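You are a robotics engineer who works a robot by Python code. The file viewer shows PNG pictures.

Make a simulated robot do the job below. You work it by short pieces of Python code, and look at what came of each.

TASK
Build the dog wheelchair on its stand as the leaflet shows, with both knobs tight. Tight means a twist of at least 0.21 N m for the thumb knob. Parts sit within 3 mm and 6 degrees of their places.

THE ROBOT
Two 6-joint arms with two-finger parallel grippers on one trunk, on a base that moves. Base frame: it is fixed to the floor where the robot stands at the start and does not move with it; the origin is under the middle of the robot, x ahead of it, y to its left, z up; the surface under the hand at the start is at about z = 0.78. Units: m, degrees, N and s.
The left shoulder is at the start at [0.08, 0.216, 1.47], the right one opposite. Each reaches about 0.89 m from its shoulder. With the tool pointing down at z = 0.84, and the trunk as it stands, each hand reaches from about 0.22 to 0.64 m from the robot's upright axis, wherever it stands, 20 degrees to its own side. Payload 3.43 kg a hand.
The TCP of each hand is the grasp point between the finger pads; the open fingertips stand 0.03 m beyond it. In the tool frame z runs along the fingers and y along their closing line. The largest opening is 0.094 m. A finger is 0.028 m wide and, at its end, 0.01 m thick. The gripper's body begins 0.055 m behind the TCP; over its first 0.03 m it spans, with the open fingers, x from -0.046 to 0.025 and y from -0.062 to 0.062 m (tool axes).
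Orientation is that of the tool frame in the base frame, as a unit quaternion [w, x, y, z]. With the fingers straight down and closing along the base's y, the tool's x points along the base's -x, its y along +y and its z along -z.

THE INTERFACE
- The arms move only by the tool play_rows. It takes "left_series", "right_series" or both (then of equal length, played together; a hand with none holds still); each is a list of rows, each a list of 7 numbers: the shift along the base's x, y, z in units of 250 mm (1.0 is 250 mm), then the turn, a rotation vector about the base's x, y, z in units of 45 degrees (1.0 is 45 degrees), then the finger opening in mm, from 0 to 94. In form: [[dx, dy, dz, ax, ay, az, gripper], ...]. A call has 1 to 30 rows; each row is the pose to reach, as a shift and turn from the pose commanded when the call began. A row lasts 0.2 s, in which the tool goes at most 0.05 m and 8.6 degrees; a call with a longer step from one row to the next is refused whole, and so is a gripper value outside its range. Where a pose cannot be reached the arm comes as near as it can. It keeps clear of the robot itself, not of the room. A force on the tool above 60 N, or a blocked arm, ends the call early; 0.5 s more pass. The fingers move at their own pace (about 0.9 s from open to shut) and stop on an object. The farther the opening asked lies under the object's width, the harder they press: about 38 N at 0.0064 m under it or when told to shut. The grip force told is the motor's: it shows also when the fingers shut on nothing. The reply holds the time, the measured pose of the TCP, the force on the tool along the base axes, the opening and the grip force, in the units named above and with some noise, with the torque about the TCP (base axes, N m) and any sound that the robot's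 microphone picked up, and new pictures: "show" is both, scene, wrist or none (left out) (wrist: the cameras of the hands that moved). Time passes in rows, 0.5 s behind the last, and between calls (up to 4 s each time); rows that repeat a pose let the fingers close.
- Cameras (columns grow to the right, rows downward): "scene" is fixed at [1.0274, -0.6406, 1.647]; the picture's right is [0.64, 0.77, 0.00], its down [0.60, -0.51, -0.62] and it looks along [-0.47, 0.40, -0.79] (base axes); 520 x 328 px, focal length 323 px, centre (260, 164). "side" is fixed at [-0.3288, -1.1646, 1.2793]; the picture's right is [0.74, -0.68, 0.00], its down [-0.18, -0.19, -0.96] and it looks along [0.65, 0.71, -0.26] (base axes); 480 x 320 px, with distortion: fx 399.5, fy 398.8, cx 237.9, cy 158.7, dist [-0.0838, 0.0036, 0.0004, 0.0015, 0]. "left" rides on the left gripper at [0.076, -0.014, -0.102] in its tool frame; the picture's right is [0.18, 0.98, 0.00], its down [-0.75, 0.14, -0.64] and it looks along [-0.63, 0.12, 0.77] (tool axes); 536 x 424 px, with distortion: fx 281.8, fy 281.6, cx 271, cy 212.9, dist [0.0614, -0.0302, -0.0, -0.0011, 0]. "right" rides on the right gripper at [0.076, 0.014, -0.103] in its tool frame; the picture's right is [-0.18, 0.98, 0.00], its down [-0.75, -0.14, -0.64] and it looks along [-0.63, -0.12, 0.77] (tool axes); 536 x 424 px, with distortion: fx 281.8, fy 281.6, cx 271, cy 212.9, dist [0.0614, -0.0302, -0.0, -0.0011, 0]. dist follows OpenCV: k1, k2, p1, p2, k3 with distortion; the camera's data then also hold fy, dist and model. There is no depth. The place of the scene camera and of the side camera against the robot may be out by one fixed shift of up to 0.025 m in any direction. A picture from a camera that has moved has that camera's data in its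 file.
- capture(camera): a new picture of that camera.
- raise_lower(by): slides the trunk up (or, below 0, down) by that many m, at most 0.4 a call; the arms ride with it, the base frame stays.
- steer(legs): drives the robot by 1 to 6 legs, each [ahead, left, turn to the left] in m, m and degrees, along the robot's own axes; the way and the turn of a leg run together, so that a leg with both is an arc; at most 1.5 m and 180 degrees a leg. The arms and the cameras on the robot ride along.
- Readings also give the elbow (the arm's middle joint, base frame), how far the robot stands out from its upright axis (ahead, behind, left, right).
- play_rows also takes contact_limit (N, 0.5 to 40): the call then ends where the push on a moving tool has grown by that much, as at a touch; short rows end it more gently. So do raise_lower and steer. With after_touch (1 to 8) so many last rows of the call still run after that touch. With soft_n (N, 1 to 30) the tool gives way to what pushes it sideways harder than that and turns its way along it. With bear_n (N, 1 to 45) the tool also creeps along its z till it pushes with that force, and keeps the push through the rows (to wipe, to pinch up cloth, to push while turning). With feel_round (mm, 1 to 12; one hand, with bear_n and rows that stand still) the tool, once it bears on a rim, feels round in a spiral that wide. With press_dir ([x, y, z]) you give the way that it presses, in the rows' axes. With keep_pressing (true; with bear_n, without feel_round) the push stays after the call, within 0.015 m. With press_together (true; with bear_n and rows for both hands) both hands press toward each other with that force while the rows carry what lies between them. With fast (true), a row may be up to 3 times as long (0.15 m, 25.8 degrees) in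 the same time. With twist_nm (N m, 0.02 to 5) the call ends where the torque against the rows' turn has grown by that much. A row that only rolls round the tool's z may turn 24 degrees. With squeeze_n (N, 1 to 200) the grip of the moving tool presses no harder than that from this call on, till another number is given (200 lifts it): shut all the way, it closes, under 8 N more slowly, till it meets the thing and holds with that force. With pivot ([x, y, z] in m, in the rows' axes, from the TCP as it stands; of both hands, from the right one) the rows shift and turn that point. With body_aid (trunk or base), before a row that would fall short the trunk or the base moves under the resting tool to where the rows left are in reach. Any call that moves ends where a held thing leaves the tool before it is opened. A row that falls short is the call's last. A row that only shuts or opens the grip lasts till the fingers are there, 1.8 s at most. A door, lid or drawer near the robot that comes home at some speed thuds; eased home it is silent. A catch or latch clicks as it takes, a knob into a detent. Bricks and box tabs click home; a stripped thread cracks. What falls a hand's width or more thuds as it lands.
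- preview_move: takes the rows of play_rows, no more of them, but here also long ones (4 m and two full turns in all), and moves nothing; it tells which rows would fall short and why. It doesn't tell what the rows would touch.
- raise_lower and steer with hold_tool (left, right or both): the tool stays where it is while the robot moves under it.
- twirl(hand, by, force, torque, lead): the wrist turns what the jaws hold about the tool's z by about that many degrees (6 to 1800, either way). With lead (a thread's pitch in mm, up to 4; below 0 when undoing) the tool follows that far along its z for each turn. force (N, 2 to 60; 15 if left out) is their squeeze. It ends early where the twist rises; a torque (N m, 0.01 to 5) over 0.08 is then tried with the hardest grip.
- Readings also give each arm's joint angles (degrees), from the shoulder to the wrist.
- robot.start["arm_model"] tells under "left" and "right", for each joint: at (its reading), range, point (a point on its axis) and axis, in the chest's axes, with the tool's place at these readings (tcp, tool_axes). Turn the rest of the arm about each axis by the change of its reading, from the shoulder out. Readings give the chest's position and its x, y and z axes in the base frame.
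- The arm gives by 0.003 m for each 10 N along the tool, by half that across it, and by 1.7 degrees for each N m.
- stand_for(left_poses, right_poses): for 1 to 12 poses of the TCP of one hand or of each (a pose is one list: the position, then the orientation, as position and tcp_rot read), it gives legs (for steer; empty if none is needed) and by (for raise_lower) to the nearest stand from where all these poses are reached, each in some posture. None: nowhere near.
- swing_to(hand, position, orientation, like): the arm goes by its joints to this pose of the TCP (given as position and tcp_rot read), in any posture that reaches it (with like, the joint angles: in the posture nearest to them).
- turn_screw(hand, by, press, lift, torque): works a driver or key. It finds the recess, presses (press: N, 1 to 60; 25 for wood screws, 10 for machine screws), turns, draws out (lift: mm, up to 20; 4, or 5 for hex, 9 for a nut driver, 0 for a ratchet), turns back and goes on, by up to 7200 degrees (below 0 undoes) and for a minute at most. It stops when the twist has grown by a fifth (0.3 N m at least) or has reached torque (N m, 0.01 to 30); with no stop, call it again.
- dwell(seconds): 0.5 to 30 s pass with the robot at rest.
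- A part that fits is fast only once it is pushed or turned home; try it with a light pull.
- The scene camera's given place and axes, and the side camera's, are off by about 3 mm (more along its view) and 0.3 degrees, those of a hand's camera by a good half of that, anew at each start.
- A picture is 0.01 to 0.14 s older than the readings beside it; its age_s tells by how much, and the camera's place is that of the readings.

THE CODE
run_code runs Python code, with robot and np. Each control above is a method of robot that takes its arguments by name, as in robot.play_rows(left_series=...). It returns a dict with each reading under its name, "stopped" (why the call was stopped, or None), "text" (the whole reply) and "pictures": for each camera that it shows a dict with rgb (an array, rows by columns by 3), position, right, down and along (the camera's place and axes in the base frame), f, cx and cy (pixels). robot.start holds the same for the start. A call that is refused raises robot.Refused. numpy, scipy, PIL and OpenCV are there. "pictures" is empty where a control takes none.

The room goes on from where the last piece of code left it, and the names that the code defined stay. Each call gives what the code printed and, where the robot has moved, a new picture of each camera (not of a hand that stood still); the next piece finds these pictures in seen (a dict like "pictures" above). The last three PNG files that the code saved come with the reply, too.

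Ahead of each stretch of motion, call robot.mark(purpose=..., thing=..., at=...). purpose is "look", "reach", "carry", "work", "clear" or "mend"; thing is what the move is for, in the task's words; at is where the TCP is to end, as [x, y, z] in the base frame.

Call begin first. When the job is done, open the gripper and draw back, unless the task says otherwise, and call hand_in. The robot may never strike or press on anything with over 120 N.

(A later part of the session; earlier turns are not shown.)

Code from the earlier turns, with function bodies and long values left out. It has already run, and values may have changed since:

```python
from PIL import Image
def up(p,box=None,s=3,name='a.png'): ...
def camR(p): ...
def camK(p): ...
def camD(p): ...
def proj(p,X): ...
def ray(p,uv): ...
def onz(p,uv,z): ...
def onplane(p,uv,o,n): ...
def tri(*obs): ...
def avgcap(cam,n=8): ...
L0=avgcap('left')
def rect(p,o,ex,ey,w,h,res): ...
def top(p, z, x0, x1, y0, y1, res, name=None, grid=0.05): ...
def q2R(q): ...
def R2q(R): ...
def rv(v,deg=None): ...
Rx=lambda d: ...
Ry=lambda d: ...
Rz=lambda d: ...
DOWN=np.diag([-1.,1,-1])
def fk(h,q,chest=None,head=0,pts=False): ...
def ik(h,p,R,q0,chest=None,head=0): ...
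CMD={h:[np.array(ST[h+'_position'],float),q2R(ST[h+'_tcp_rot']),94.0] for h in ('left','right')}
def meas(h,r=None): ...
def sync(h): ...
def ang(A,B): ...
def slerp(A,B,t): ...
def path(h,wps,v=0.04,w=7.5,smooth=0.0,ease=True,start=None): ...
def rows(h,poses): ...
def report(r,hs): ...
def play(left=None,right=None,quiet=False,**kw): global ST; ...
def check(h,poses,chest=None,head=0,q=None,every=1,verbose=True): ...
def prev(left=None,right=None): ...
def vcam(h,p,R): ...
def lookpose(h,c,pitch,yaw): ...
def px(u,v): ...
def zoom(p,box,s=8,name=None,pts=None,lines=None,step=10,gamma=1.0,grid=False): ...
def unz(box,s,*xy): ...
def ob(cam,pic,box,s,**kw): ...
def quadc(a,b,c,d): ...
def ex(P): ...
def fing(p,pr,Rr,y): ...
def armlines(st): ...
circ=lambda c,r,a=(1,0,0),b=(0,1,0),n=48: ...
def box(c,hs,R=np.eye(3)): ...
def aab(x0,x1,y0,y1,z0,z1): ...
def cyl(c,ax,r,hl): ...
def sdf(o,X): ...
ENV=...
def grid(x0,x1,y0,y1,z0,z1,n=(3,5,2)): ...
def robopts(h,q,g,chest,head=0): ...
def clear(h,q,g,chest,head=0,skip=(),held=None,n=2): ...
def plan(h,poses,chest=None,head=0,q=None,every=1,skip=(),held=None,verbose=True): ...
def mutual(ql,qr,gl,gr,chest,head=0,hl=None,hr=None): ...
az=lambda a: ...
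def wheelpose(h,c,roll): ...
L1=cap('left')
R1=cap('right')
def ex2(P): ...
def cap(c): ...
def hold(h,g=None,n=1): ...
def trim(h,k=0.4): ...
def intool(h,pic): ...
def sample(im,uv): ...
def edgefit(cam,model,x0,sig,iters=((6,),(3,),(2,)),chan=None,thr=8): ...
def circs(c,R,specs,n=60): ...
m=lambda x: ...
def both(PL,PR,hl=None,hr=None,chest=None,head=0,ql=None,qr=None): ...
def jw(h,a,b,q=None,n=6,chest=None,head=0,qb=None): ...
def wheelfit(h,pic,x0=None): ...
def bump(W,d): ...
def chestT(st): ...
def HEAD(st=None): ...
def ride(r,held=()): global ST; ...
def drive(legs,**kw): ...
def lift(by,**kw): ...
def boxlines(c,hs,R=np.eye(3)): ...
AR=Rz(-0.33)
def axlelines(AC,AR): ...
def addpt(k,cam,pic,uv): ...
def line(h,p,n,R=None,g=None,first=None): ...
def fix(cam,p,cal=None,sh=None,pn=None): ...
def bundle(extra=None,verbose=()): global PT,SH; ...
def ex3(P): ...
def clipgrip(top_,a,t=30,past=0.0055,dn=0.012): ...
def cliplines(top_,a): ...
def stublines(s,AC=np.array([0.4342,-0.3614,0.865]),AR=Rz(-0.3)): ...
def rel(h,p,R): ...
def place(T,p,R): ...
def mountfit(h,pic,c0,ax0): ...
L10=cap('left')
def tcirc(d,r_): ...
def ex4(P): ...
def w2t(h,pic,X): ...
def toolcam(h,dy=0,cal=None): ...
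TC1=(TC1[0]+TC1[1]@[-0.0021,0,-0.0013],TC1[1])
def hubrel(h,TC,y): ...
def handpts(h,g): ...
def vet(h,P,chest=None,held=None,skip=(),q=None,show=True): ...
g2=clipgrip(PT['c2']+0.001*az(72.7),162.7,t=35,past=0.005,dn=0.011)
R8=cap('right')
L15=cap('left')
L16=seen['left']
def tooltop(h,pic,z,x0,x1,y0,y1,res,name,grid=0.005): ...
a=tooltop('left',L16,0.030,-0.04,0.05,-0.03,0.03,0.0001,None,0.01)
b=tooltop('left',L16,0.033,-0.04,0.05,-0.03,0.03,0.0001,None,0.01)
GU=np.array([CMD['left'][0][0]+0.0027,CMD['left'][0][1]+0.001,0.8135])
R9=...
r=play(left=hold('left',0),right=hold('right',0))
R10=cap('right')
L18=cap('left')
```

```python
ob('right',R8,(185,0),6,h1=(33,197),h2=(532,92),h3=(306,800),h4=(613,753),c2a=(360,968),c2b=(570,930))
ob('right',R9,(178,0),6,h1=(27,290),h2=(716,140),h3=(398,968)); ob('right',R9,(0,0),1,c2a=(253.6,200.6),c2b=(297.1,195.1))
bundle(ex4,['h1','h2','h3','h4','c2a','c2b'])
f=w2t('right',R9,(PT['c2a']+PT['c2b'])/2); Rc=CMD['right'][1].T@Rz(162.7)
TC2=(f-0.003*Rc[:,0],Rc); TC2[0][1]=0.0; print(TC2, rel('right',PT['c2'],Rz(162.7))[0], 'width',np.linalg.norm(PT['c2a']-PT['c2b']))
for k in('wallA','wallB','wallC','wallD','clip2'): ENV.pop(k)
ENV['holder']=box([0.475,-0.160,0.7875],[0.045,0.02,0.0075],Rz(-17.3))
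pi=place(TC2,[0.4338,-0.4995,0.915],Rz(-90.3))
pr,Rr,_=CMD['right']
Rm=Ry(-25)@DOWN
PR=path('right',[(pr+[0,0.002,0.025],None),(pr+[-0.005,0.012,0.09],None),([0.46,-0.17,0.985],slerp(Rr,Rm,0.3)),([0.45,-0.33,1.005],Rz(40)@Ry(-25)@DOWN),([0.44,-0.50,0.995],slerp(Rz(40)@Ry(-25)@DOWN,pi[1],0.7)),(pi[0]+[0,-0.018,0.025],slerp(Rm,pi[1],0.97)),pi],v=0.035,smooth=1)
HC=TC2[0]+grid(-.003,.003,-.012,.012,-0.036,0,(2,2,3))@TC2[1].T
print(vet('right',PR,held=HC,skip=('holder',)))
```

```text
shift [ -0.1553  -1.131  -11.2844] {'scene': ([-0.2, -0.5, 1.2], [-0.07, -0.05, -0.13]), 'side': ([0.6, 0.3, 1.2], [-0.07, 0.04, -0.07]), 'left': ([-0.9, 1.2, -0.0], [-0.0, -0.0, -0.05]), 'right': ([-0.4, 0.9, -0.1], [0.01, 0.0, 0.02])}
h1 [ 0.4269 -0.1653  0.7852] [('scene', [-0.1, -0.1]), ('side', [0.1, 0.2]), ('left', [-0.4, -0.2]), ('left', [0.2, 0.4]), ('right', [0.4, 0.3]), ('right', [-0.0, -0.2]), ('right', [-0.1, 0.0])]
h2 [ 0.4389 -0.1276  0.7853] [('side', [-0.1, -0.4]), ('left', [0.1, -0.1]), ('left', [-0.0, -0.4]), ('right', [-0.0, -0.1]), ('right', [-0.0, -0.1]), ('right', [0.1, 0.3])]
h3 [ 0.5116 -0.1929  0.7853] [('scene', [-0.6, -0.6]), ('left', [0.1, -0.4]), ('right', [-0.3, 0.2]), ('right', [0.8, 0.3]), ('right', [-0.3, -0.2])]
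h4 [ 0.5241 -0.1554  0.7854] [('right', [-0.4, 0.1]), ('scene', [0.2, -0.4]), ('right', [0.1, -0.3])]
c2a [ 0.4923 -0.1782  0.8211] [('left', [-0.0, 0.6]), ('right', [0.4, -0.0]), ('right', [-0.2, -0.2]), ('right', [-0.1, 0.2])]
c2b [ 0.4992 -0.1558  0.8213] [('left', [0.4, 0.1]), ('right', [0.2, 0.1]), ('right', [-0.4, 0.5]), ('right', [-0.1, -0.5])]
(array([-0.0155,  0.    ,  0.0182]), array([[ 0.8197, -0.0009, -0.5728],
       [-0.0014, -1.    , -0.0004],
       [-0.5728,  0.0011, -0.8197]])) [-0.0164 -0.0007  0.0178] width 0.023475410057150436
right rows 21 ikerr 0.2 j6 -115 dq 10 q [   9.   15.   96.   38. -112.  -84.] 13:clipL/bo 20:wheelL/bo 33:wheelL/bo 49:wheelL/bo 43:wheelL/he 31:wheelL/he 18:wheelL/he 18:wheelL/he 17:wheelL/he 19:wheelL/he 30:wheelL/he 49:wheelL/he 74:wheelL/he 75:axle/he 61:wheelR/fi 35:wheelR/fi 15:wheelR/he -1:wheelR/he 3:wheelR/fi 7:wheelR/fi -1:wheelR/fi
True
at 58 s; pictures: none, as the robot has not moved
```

```python
Rv=Rz(45)@Ry(-38)@DOWN
PR=path('right',[(pr+[0,0.002,0.025],None),(pr+[-0.005,0.015,0.10],None),([0.46,-0.16,0.995],slerp(Rr,Rv,0.15)),([0.455,-0.34,1.005],slerp(Rr,Rv,0.6)),([0.445,-0.545,1.0],Rv),(pi[0]+[0,-0.028,0.03],slerp(Rv,pi[1],0.7)),(pi[0]+[0,-0.008,0.0],pi[1])],v=0.035,smooth=1)
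ok=vet('right',PR,held=HC,skip=('holder',)); print(pi[0])
if ok:
    robot.mark(purpose='carry',thing='second clip',at=(pi[0]-[0,0,0.023]).tolist())
    r=play(right=PR); trim('right')
    R11=hubrel('right',TC2,-0.494)
    zoom(R11,(210,80,330,220),9,'a.png',gamma=0.7)
```

```text
right rows 23 ikerr 0.0 j6 -113 dq 10 q [  10.   15.   96.   38. -113.  -85.] 13:clipL/bo 21:wheelL/bo 37:wheelL/bo 55:wheelL/bo 54:wheelL/he 40:wheelL/he 27:wheelL/he 28:wheelL/he 33:wheelL/he 58:wheelL/he 84:axle/he 79:wheelR/fi 52:wheelR/fi 32:wheelR/he 23:wheelR/he 22:wheelR/he 24:wheelR/he 23:wheelR/he 24:wheelR/he 24:wheelR/fi 20:wheelR/fi 11:wheelR/fi 7:wheelR/fi
[ 0.4336 -0.5227  0.921 ]
right p [ 0.4344 -0.531   0.9218] err [ 0.8 -0.3  0.8] ang 0.3 F [0.2, 0.4, -0.4] T [0.03, 0.0, 0.0] w 0.0227 gf 38.2 q [9.7, 15.5, 0.0, 96.1, 37.9, -112.7, -84.6]
t 62.6 chest [-0.0829, -0.3594, 1.3463] stopped: None ["right joints allow a turn about the tool's z of: [250.0, -80.0]"]
(130, 180, 0.1) hub rel clip top [-0.0004  0.0116 -0.0519]
at 63 s; pictures: scene, right, side, a.png
```

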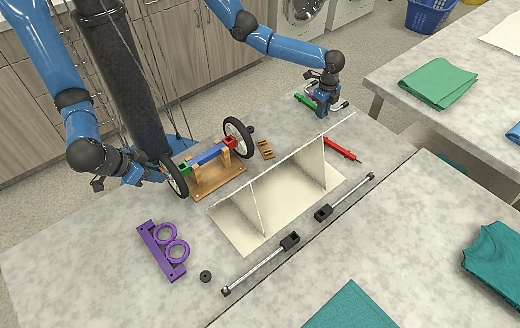

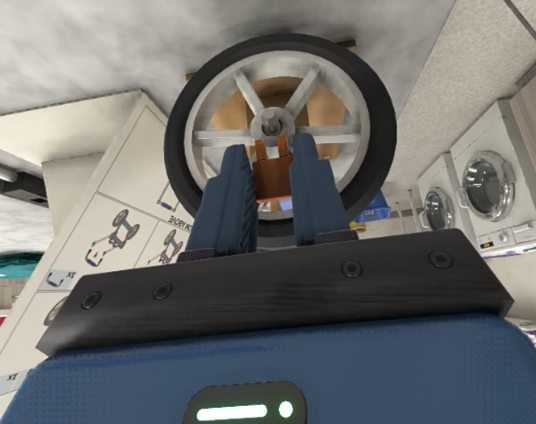

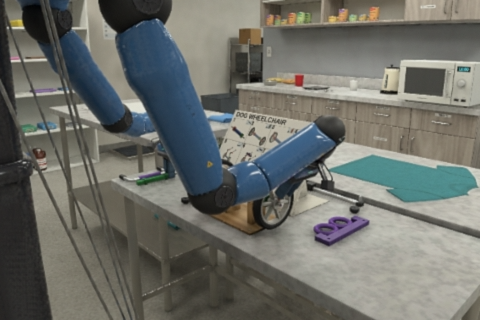

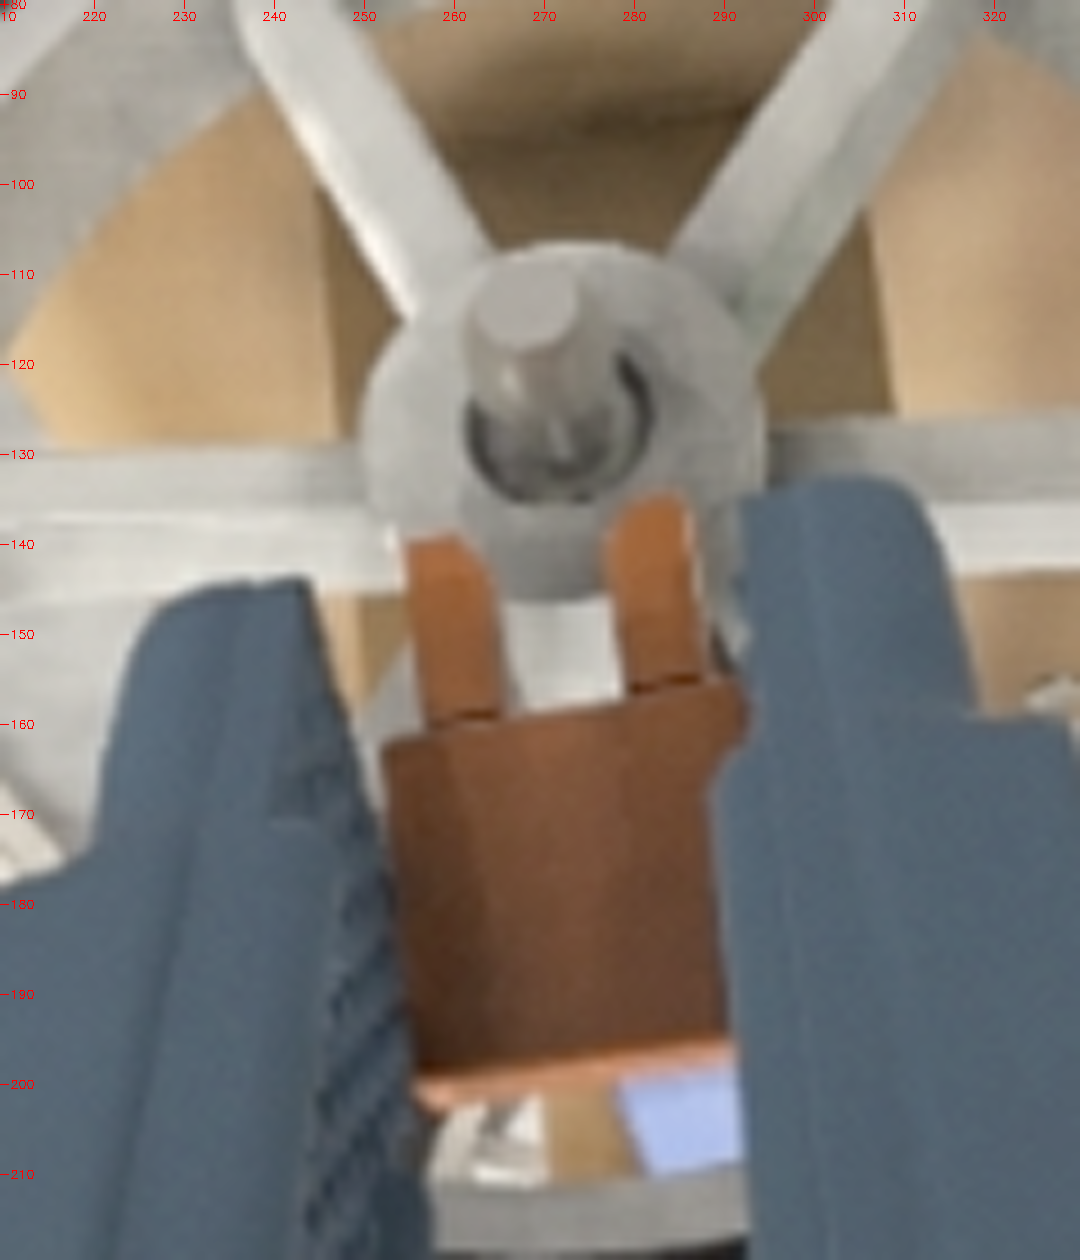

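```python
def along_axis(T,uv,c,ax):
    d=ray(T,[uv])[0]; A=np.c_[ax,-d]; s=np.linalg.lstsq(A,T['position']-c,rcond=None)[0]; return s[0],np.linalg.norm(c+ax*s[0]-T['position']-d*s[1])
for h,p,uv,y,Rr_,c0 in (('right',R11,(268,113.3),-0.496,CMD['right'][1],CMD['right'][1].T@(np.array([0.4335,-0.496,0.863])-CMD['right'][0])),):
    c,axv,info=mountfit(h,p,c0,Rr_.T@[0,1,0]); print(along_axis(intool(h,p),uv,c,-Rr_.T@Rz(-0.3)@[0,1,0]),Rr_@axv)
    T=intool(h,p)
    for nm,uv in {'notch':(272.5,157.8),'legtips':(270.4,136.8)}.items():
        X=onplane(T,[uv],TC2[0]+0.003*TC2[1][:,0],TC2[1][:,0]); print(nm,Rr_@(X-c))
Rl_=place(TC1,[0,0,0],Rz(89.7))[1]
c,axv,info=mountfit('left',L10,TC1[0]+Rl_.T@[0,-0.0022,-0.045],Rl_.T@[0,-1,0]); print(info,along_axis(intool('left',L10),(276.7,118.8),c,Rl_.T@Rz(-0.3)@[0,1,0]))
```

```text
(np.float64(0.01367442935408072), np.float64(5.1678021001680296e-05)) [0.0111 0.9999 0.0018]
notch [ 0.0003 -0.0146  0.0287]
legtips [ 0.0001 -0.0146  0.0158]
(120, 180, 0.08) (np.float64(0.014287315369620525), np.float64(0.0001740351577825787))
at 63 s; pictures: none, as the robot has not moved
```

```python
p0=CMD['right'][0].copy(); R_=CMD['right'][1].copy()
robot.mark(purpose='work',thing='second clip',at=(p0+[0,0.008,-0.025]).tolist())
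rowsR=[(p0+[-0.0002,0.003,-0.003],R_,0),(p0+[-0.0002,0.006,-0.006],R_,0)]+[(p0+[-0.0002,0.006+0.0009*i,-0.006],R_,0) for i in range(1,9)]
r=play(right=rowsR,contact_limit=2.5)
R12=hubrel('right',TC2,-0.495)
zoom(R12,(235,95,305,175),14,'a.png',gamma=0.7,step=5)
```

```text
right p [ 0.4341 -0.5199  0.9155] err [ 0.4 -2.3  0.2] ang 0.2 F [-0.8, 0.3, -1.2] T [-0.04, 0.0, 0.0] w 0.0227 gf 38.0 q [8.5, 15.0, 0.0, 95.6, 37.6, -111.1, -84.2]
t 64.9 chest [-0.0831, -0.3594, 1.3463] stopped: stopped in row 9 (right hand): the force on the tool changed by as much as was asked; the commanded pose now lies on the row's line, as far along as the tool got ["right joints allow a turn about the tool's z of: [250.0, -80.0]", "stopped in row 9 (right hand): the force on the tool changed by as much as was asked; the commanded pose now lies on the row's line, as far along as the tool got"]
(124, 180, 0.09) hub rel clip top [-0.0003  0.0029 -0.0455]
at 65 s; pictures: scene, right, side, a.png
```

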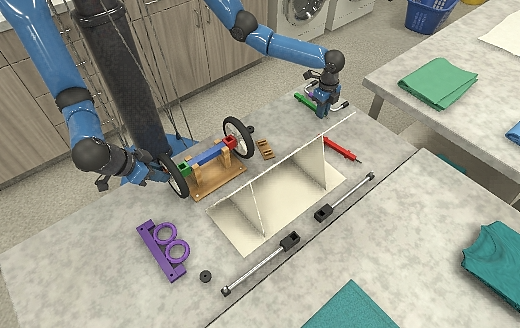

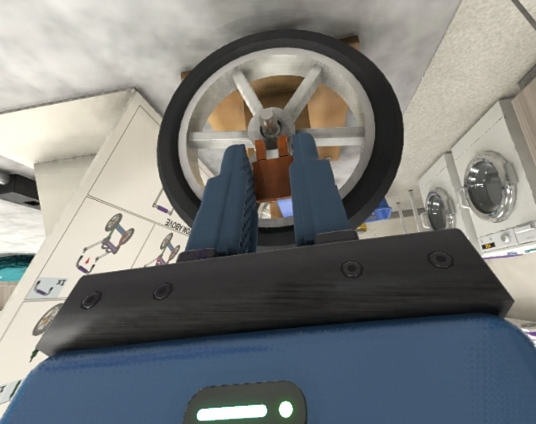

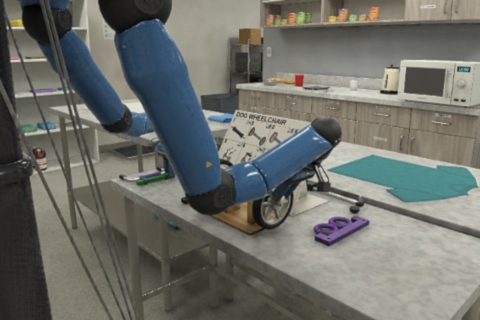

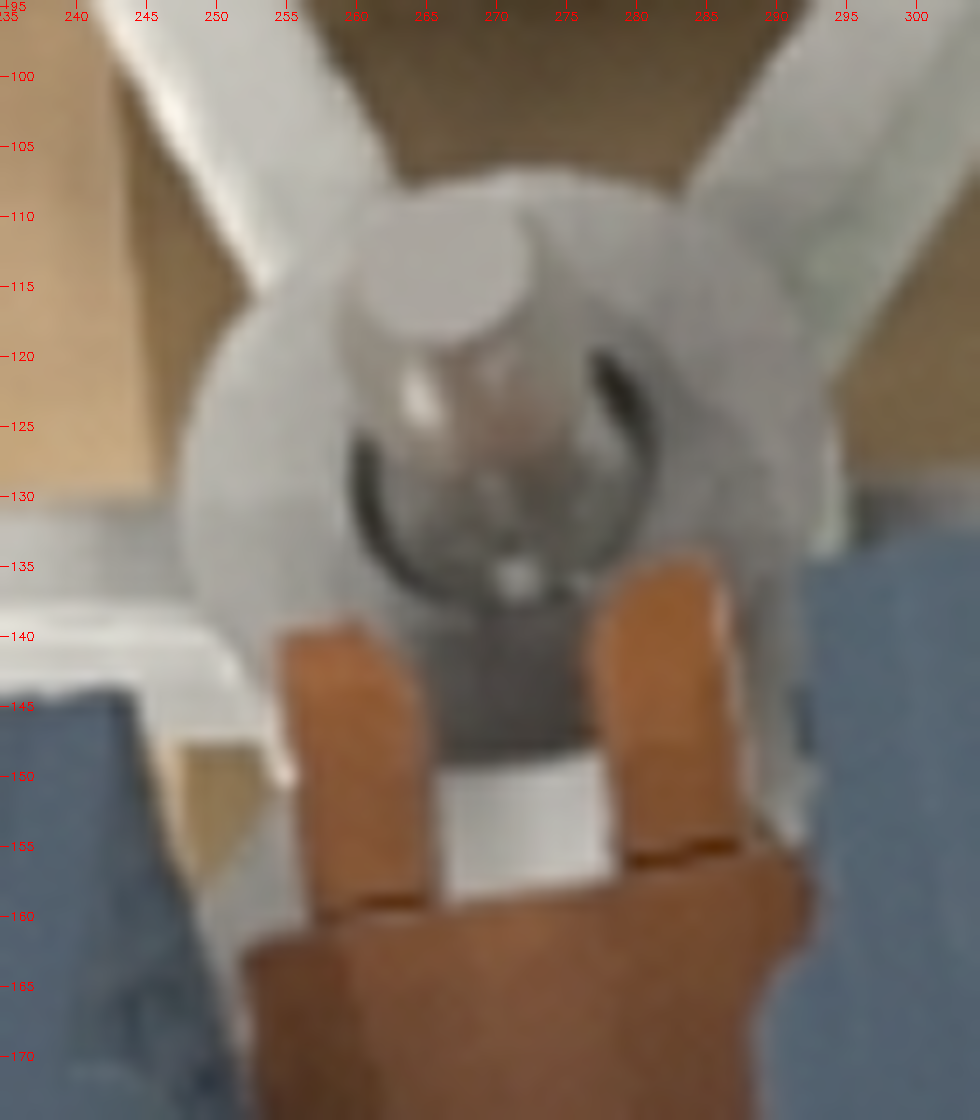

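```python
p0=CMD['right'][0].copy(); R_=CMD['right'][1].copy()
rowsR=[(p0+[-0.0002,-0.0018,-0.001],R_,0)]+[(p0+[-0.0002,-0.0018,-0.001-0.0019*i],R_,0) for i in range(1,15)]
r=play(right=rowsR,contact_limit=12)
R13=hubrel('right',TC2,-0.495)
zoom(R13,(210,100,330,240),8,'a.png',gamma=0.7)
```

```text
right p [ 0.4334 -0.524   0.8927] err [-0.5 -2.3  4.8] ang 1.1 F [0.7, -2.7, 10.4] T [0.55, 0.1, 0.04] w 0.0227 gf 37.9 q [9.3, 14.4, 0.0, 91.8, 37.7, -108.0, -87.4]
t 68.3 chest [-0.0842, -0.3606, 1.3465] stopped: None ["right joints allow a turn about the tool's z of: [260.0, -80.0]", 'heard: snap']
(59, 180, 0.23) hub rel clip top [-0.0006  0.0014 -0.0157]
at 68 s; pictures: scene, right, side, a.png
```

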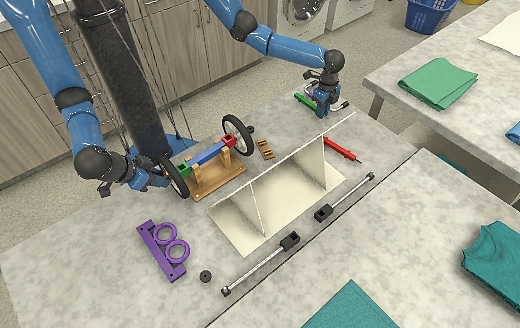

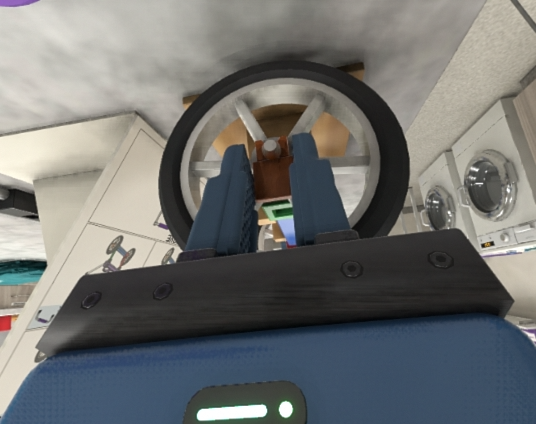

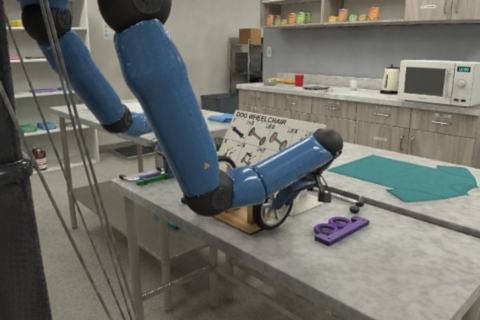

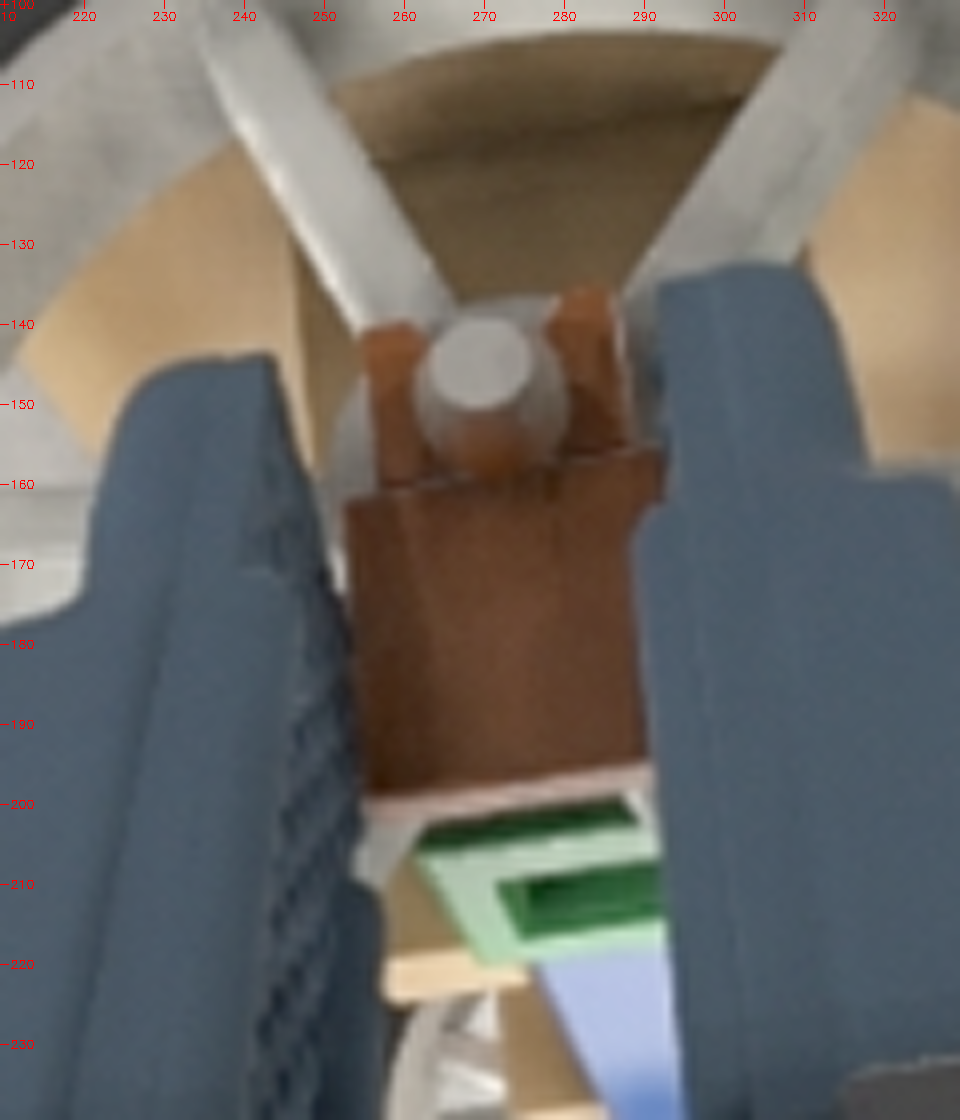

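```python
robot.mark(purpose='mend',thing='axle tipped in its forks',at=[float(p0[0]),float(p0[1]-0.0018),0.897])
r=play(right=line('right',[p0[0]-0.0002,p0[1]-0.0018,0.8968],4))
S2=cap('scene')
zoom(fix('scene',S2),(155,105,270,210),11,'a.png',lines=axlelines(np.array([0.4342,-0.3614,0.865]),AR))
R14=hubrel('right',TC2,-0.495)
```

```text
right p [ 0.4326 -0.5234  0.8962] err [-1.3 -1.7 -0.6] ang 0.6 F [0.9, -0.5, 1.4] T [-0.32, 0.03, -0.02] w 0.0227 gf 38.3 q [8.6, 14.3, 0.0, 93.5, 36.2, -108.9, -86.2]
t 69.3 chest [-0.0828, -0.3591, 1.3477] stopped: None ["right joints allow a turn about the tool's z of: [250.0, -80.0]"]
(92, 180, 0.09) hub rel clip top [ 0.0003  0.0053 -0.0273]
at 69 s; pictures: scene, right, side, a.png
```

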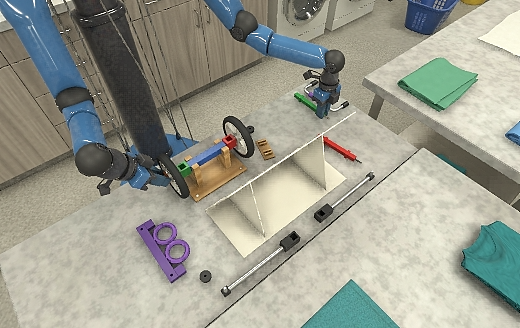

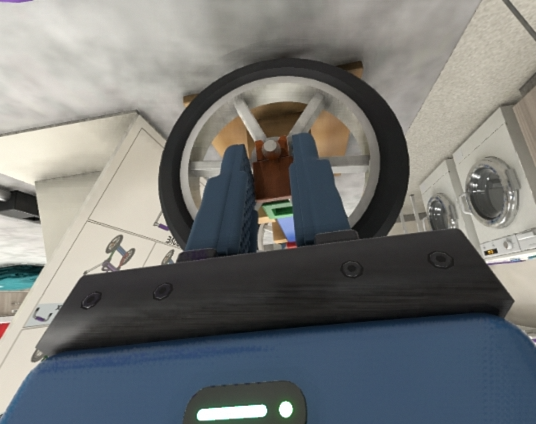

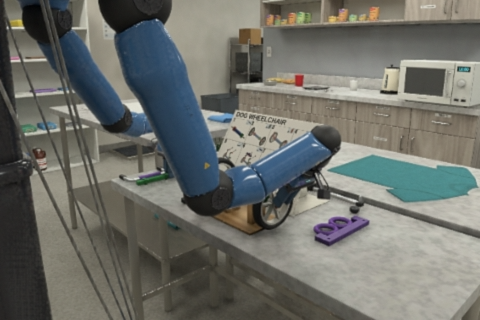

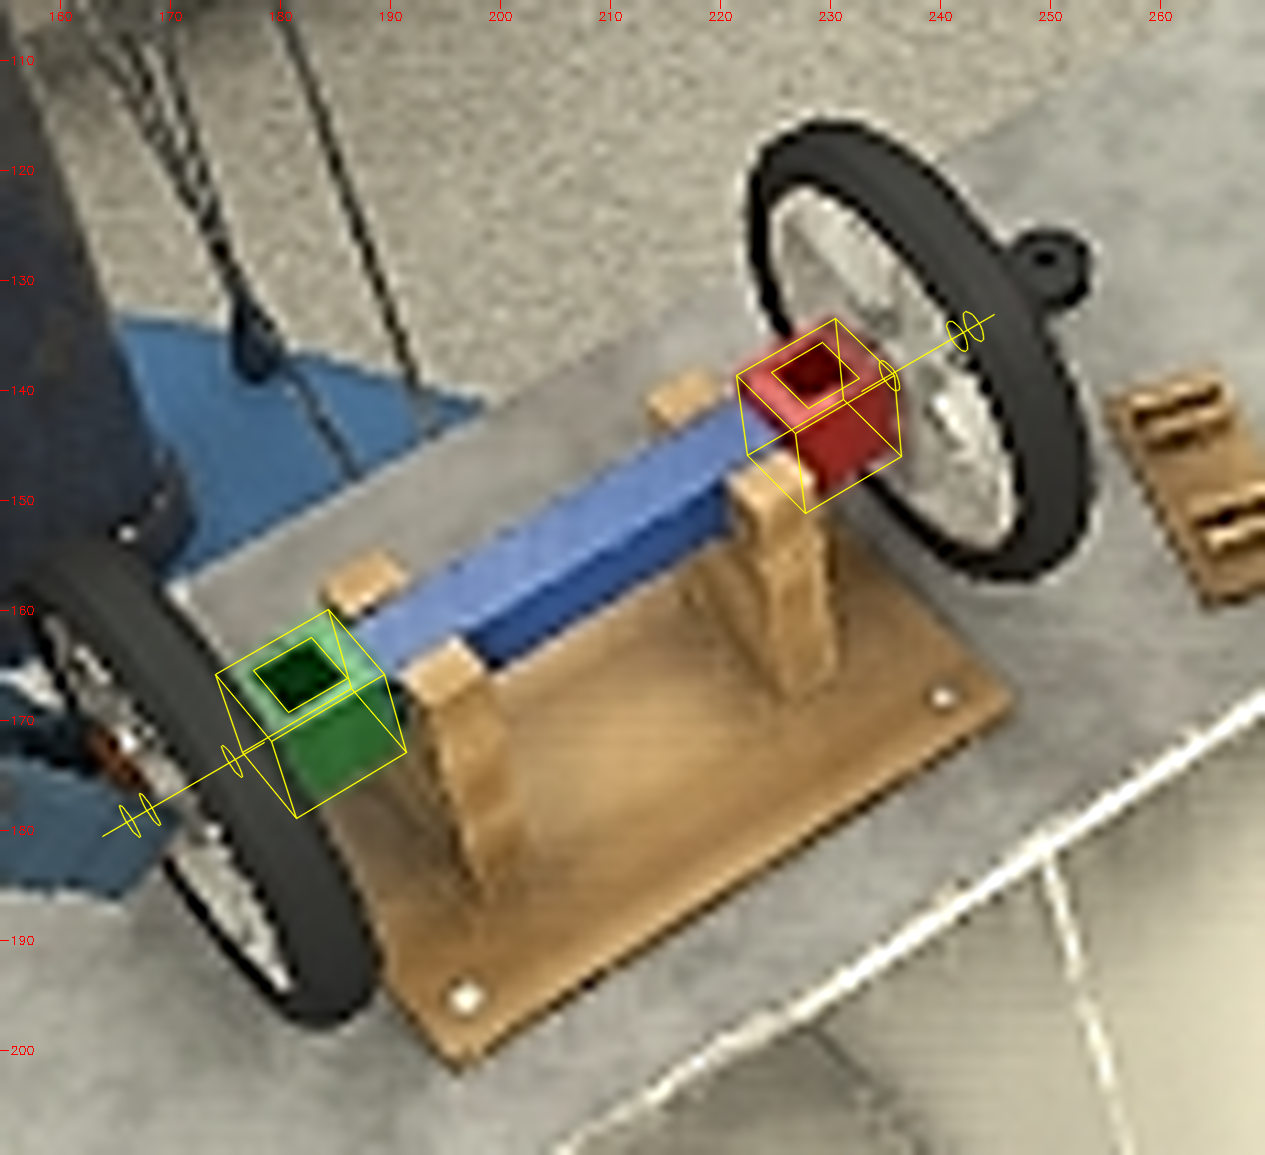

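```python
ENV['clipR']=aab(0.421,0.446,-0.502,-0.495,0.855,0.893); ENV.pop('green')
a=tooltop('left',L18,0.014,-0.03,0.08,-0.025,0.025,0.000125,None,0.01); b=tooltop('left',L18,0.011,-0.03,0.08,-0.025,0.025,0.000125,None,0.01)
Image.fromarray(np.hstack([a,b])).save('a.png')
Image.fromarray(np.hstack([top(fix('left',p),0.799,0.54,0.74,-0.005,0.065,0.0002,grid=0.01) for p in (L0,L1,L15)]+[top(fix('right',R1),0.799,0.54,0.74,-0.005,0.065,0.0002,grid=0.01)])).save('b.png')
UB=np.array([0.146,0,0.022])   # the upright's foot in the tool frame
HU=np.vstack([grid(-0.03,0.146,-.011,.011,.011,.033,(12,2,2))])
RU=Rz(-0.3)@np.c_[[0,0,-1],[1,0,0],[0,-1,0]].astype(float)
GS=np.array([0.4338,-0.4464,0.882]); RS=np.array([0.4346,-0.2764,0.882])
hov=GS+[0,0,0.014]-RU@UB
pl,Rl,_=CMD['left']; pr,Rr,_=CMD['right']
PL=path('left',[(pl+[0,0,0.05],None),([0.48,0.04,0.96],slerp(Rl,RU,0.15)),([0.455,-0.20,1.09],slerp(Rl,RU,0.65)),([0.44,-0.37,1.08],RU),(hov+[0,0,0.012],RU),(hov,RU)],v=0.04,smooth=1.2)
ob_=lookpose('right',(0.20,-0.452,1.02),47,10.6)
PR=path('right',[(pr-0.035*Rr[:,2],None,33),([0.40,-0.57,0.97],slerp(Rr,ob_[1],0.35),50),(ob_[0],ob_[1],94)],v=0.035,smooth=1.2,start=[pr,Rr,33])
print(vet('left',PL,held=HU),vet('right',PR)); both(PL,PR,HU); prev(right=PR);
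```

```text
left rows 21 ikerr 0.2 j6 -115 dq 10 q [-10.  15.  88.  88. -81. -77.] 13:yoke/he 40:yoke/he 70:yoke/he 97:yoke/he 114:leafle/he 116:leafle/he 123:leafle/he 124:strut1/he 123:strut1/he 115:wheelL/he 94:wheelL/he 72:wheelL/he 43:wheelL/he 11:wheelL/he 5:wheelL/he 24:wheelL/he 51:axle/he 44:wheelL/bo 31:wheelL/bo 19:wheelR/he 13:wheelR/he
right rows 14 ikerr 0.0 j6 -112 dq 13 q [-34. -15. 142. -24. -85.  17.] 5:clipR/fi 18:wheelR/fi 24:wheelR/fi 28:wheelR/fi 33:wheelR/fi 34:wheelR/fi 34:wheelR/fi 34:wheelR/fi 39:wheelR/fi 46:wheelR/fi 53:wheelR/fi 58:wheelR/fi 67:wheelR/fi 71:wheelR/fi
True True
mutual (41, 'body', 'finger', 20) end (41, 'body', 'finger', 20)
every row is in reach
at 69 s; pictures: scene, side, a.png, b.png
```

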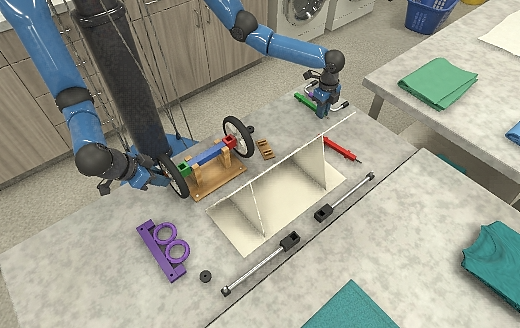

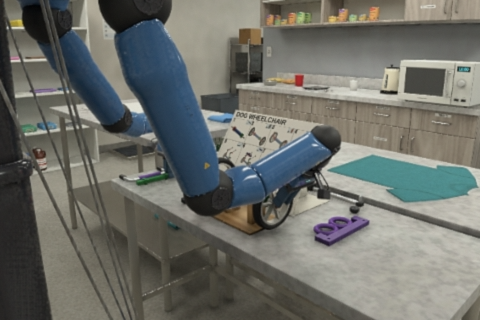

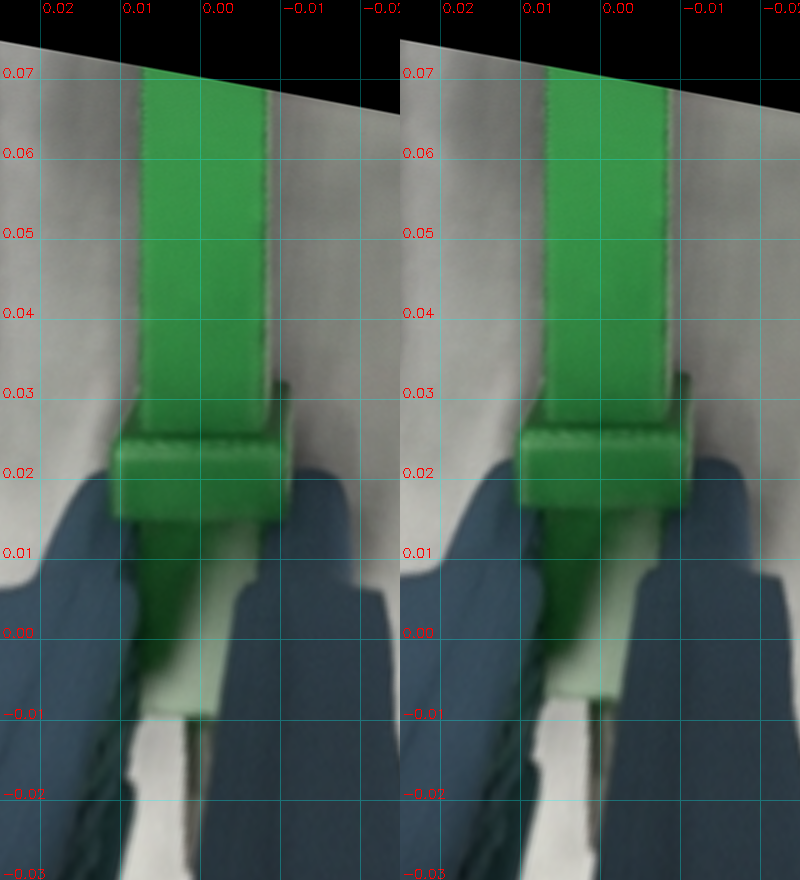

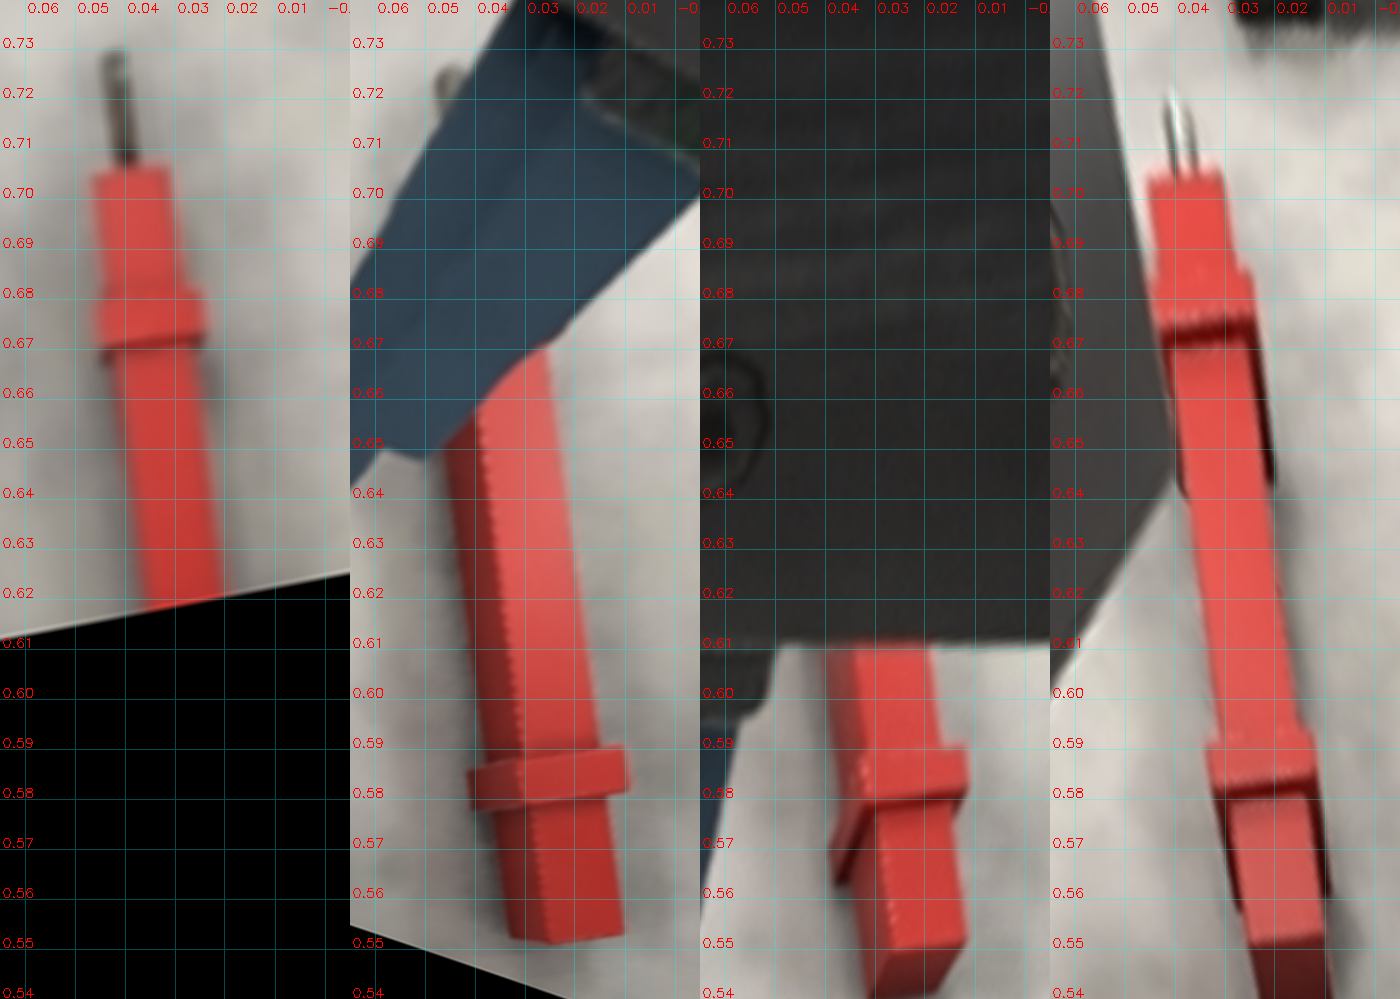

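```python
UB=np.array([0.1465,0,0.022]); hov=GS+[0,0,0.010]-RU@UB
PL=path('left',[(pl+[0,0,0.05],None),([0.485,0.06,0.96],slerp(Rl,RU,0.25)),([0.47,-0.13,1.10],slerp(Rl,RU,0.8)),([0.44,-0.35,1.11],RU),(hov+[0,0.004,0.025],RU),(hov,RU)],v=0.04,smooth=1.2)
ok=vet('left',PL,held=HU); both(PL,PR,HU)
if ok:
    robot.mark(purpose='clear',thing='second clip',at=ob_[0].tolist())
    r=play(right=hold('right',33))
    robot.mark(purpose='carry',thing='green upright',at=(hov-[0,0,0.038]).tolist())
    r=play(left=PL,right=PR)
    for h in CMD: trim(h)
    R15=cap('right'); L19=cap('left')
    def peglines(foot,R):
        return boxlines(foot+R@[0,0,0.0775],np.array([0.008,0.008,0.0775]),R)+boxlines(foot+R@[0,0,0.0325],np.array([0.011,0.011,0.0045]),R)
    zoom(fix('right',R15),(210,30,330,170),9,'a.png',lines=axlelines(np.array([0.4342,-0.3614,0.8645]),AR)+peglines(CMD['left'][0]+CMD['left'][1]@UB,AR))
```

```text
left rows 24 ikerr 0.0 j6 -113 dq 8 q [-10.  15.  88.  88. -81. -77.] 13:yoke/he 32:yoke/he 50:yoke/he 63:yoke/he 77:yoke/he 91:yoke/he 104:table/he 109:table/he 115:table/he 121:table/he 129:table/he 138:table/he 138:wheelL/he 116:wheelL/he 87:wheelL/he 49:wheelL/he 17:wheelL/he 20:wheelL/he 43:wheelL/he 69:wheelL/bo 58:wheelL/bo 39:wheelL/bo 16:wheelR/he 10:axle/he
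mutual (40, 'body', 'finger', 23) end (40, 'body', 'finger', 23)
right p [ 0.4325 -0.5232  0.8962] err [-1.4 -1.5 -0.6] ang 0.3 F [0.0, 0.3, -0.2] T [0.04, 0.0, -0.02] w 0.0329 gf 0.0 q [8.8, 14.4, 0.0, 93.1, 36.8, -108.8, -86.3]
t 70.1 chest [-0.0831, -0.3592, 1.3478] stopped: None ["right joints allow a turn about the tool's z of: [250.0, -80.0]"]
left p [ 0.4344 -0.4252  1.0383] err [ 0.5 -0.8 -0.2] ang 0.4 F [-0.1, -0.5, -0.5] T [0.05, 0.0, 0.02] w 0.015 gf 38.0 q [-10.0, 15.0, 0.0, 87.4, 88.1, -81.2, -77.4]
right p [ 0.3281 -0.4529  1.0078] err [ 0.1 -1.1  1.5] ang 0.4 F [0.8, -0.4, 0.2] T [0.01, -0.02, -0.02] w 0.0922 gf 0.0 q [-33.6, -15.2, 0.0, 141.9, -23.9, -85.2, 16.3]
t 75.3 chest [-0.0831, -0.3591, 1.3478] stopped: None ["left joints allow a turn about the tool's z of: [90.0, -250.0]", "right joints allow a turn about the tool's z of: [150.0, -180.0]"]
at 75 s; pictures: scene, right, left, side, a.png
```

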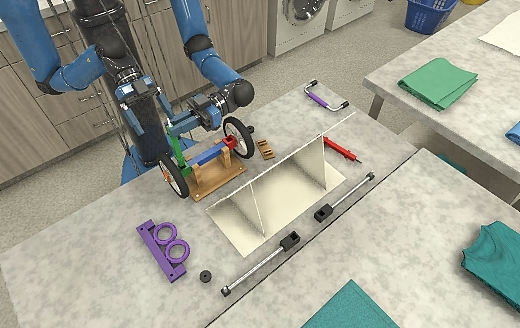

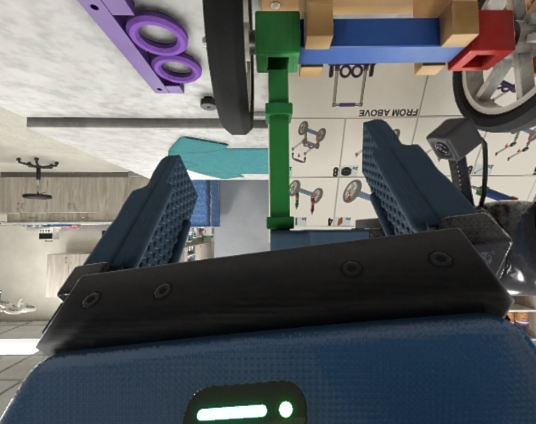

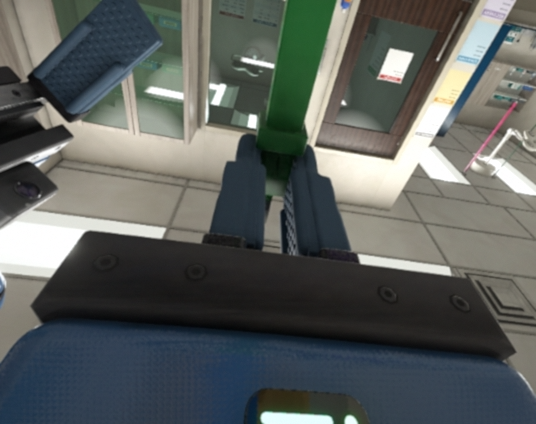

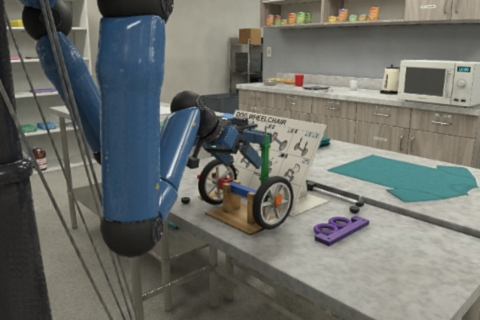

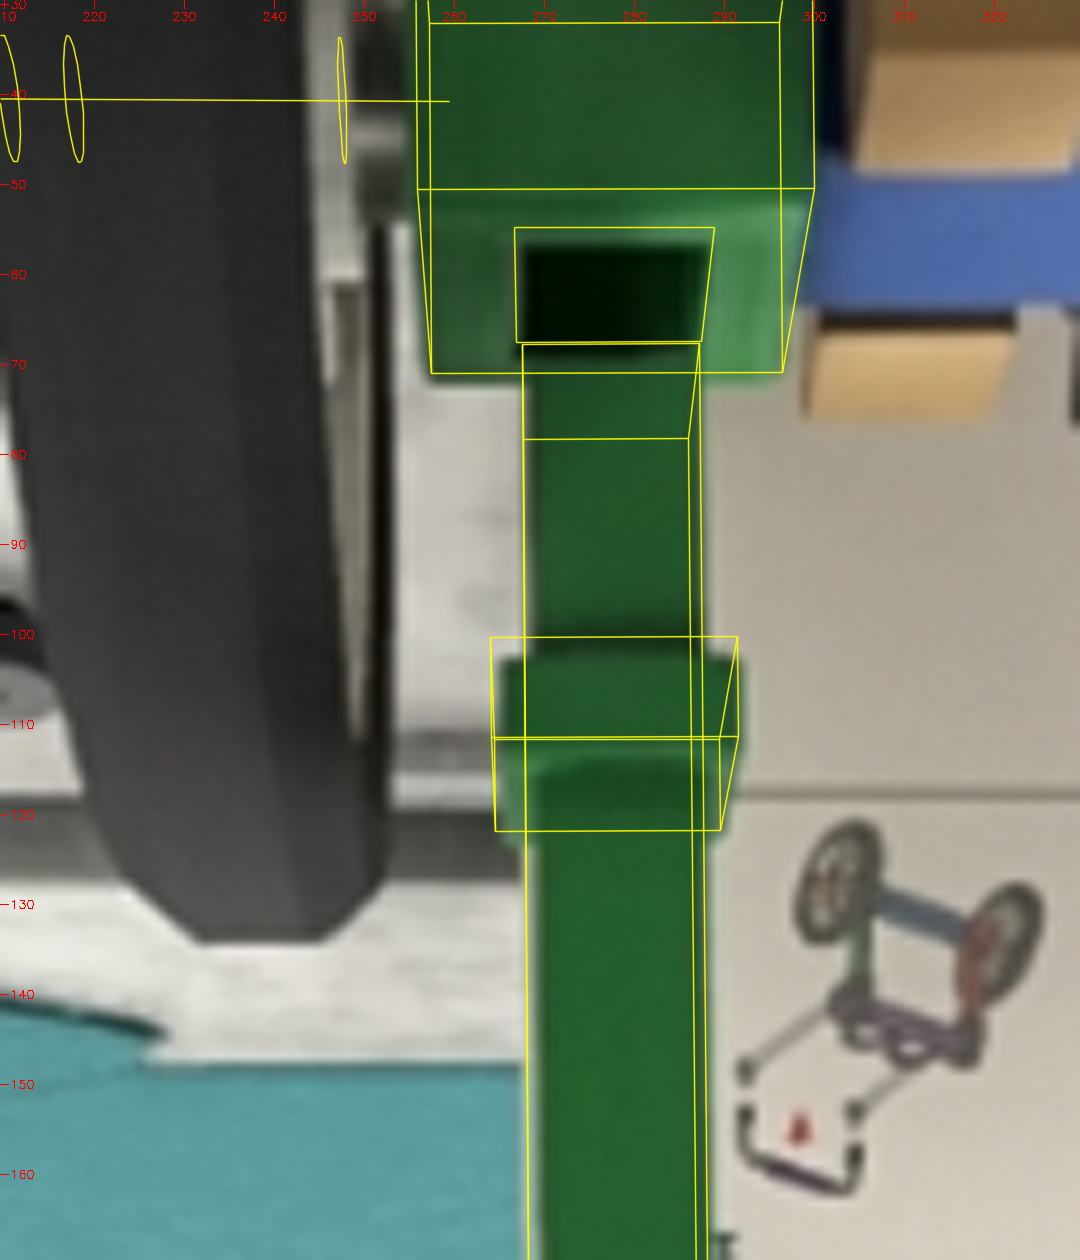

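```python
foot=CMD['left'][0]+CMD['left'][1]@UB; print(foot)
Ls=axlelines(np.array([0.4342,-0.3614,0.8645]),AR)+peglines(foot,AR)
S3=cap('scene');D3=cap('side')
Image.fromarray(np.hstack([zoom(fix('scene',S3),(160,125,200,182),18,lines=Ls,step=5),zoom(fix('scene',S3),(160,125,200,182),18,step=5)])).save('a.png')
Image.fromarray(np.hstack([zoom(fix('side',D3),(245,130,285,195),16,lines=Ls,step=5)])).save('b.png')
```

```text
[ 0.4338 -0.4468  0.8919]
at 75 s; pictures: a.png, b.png
```

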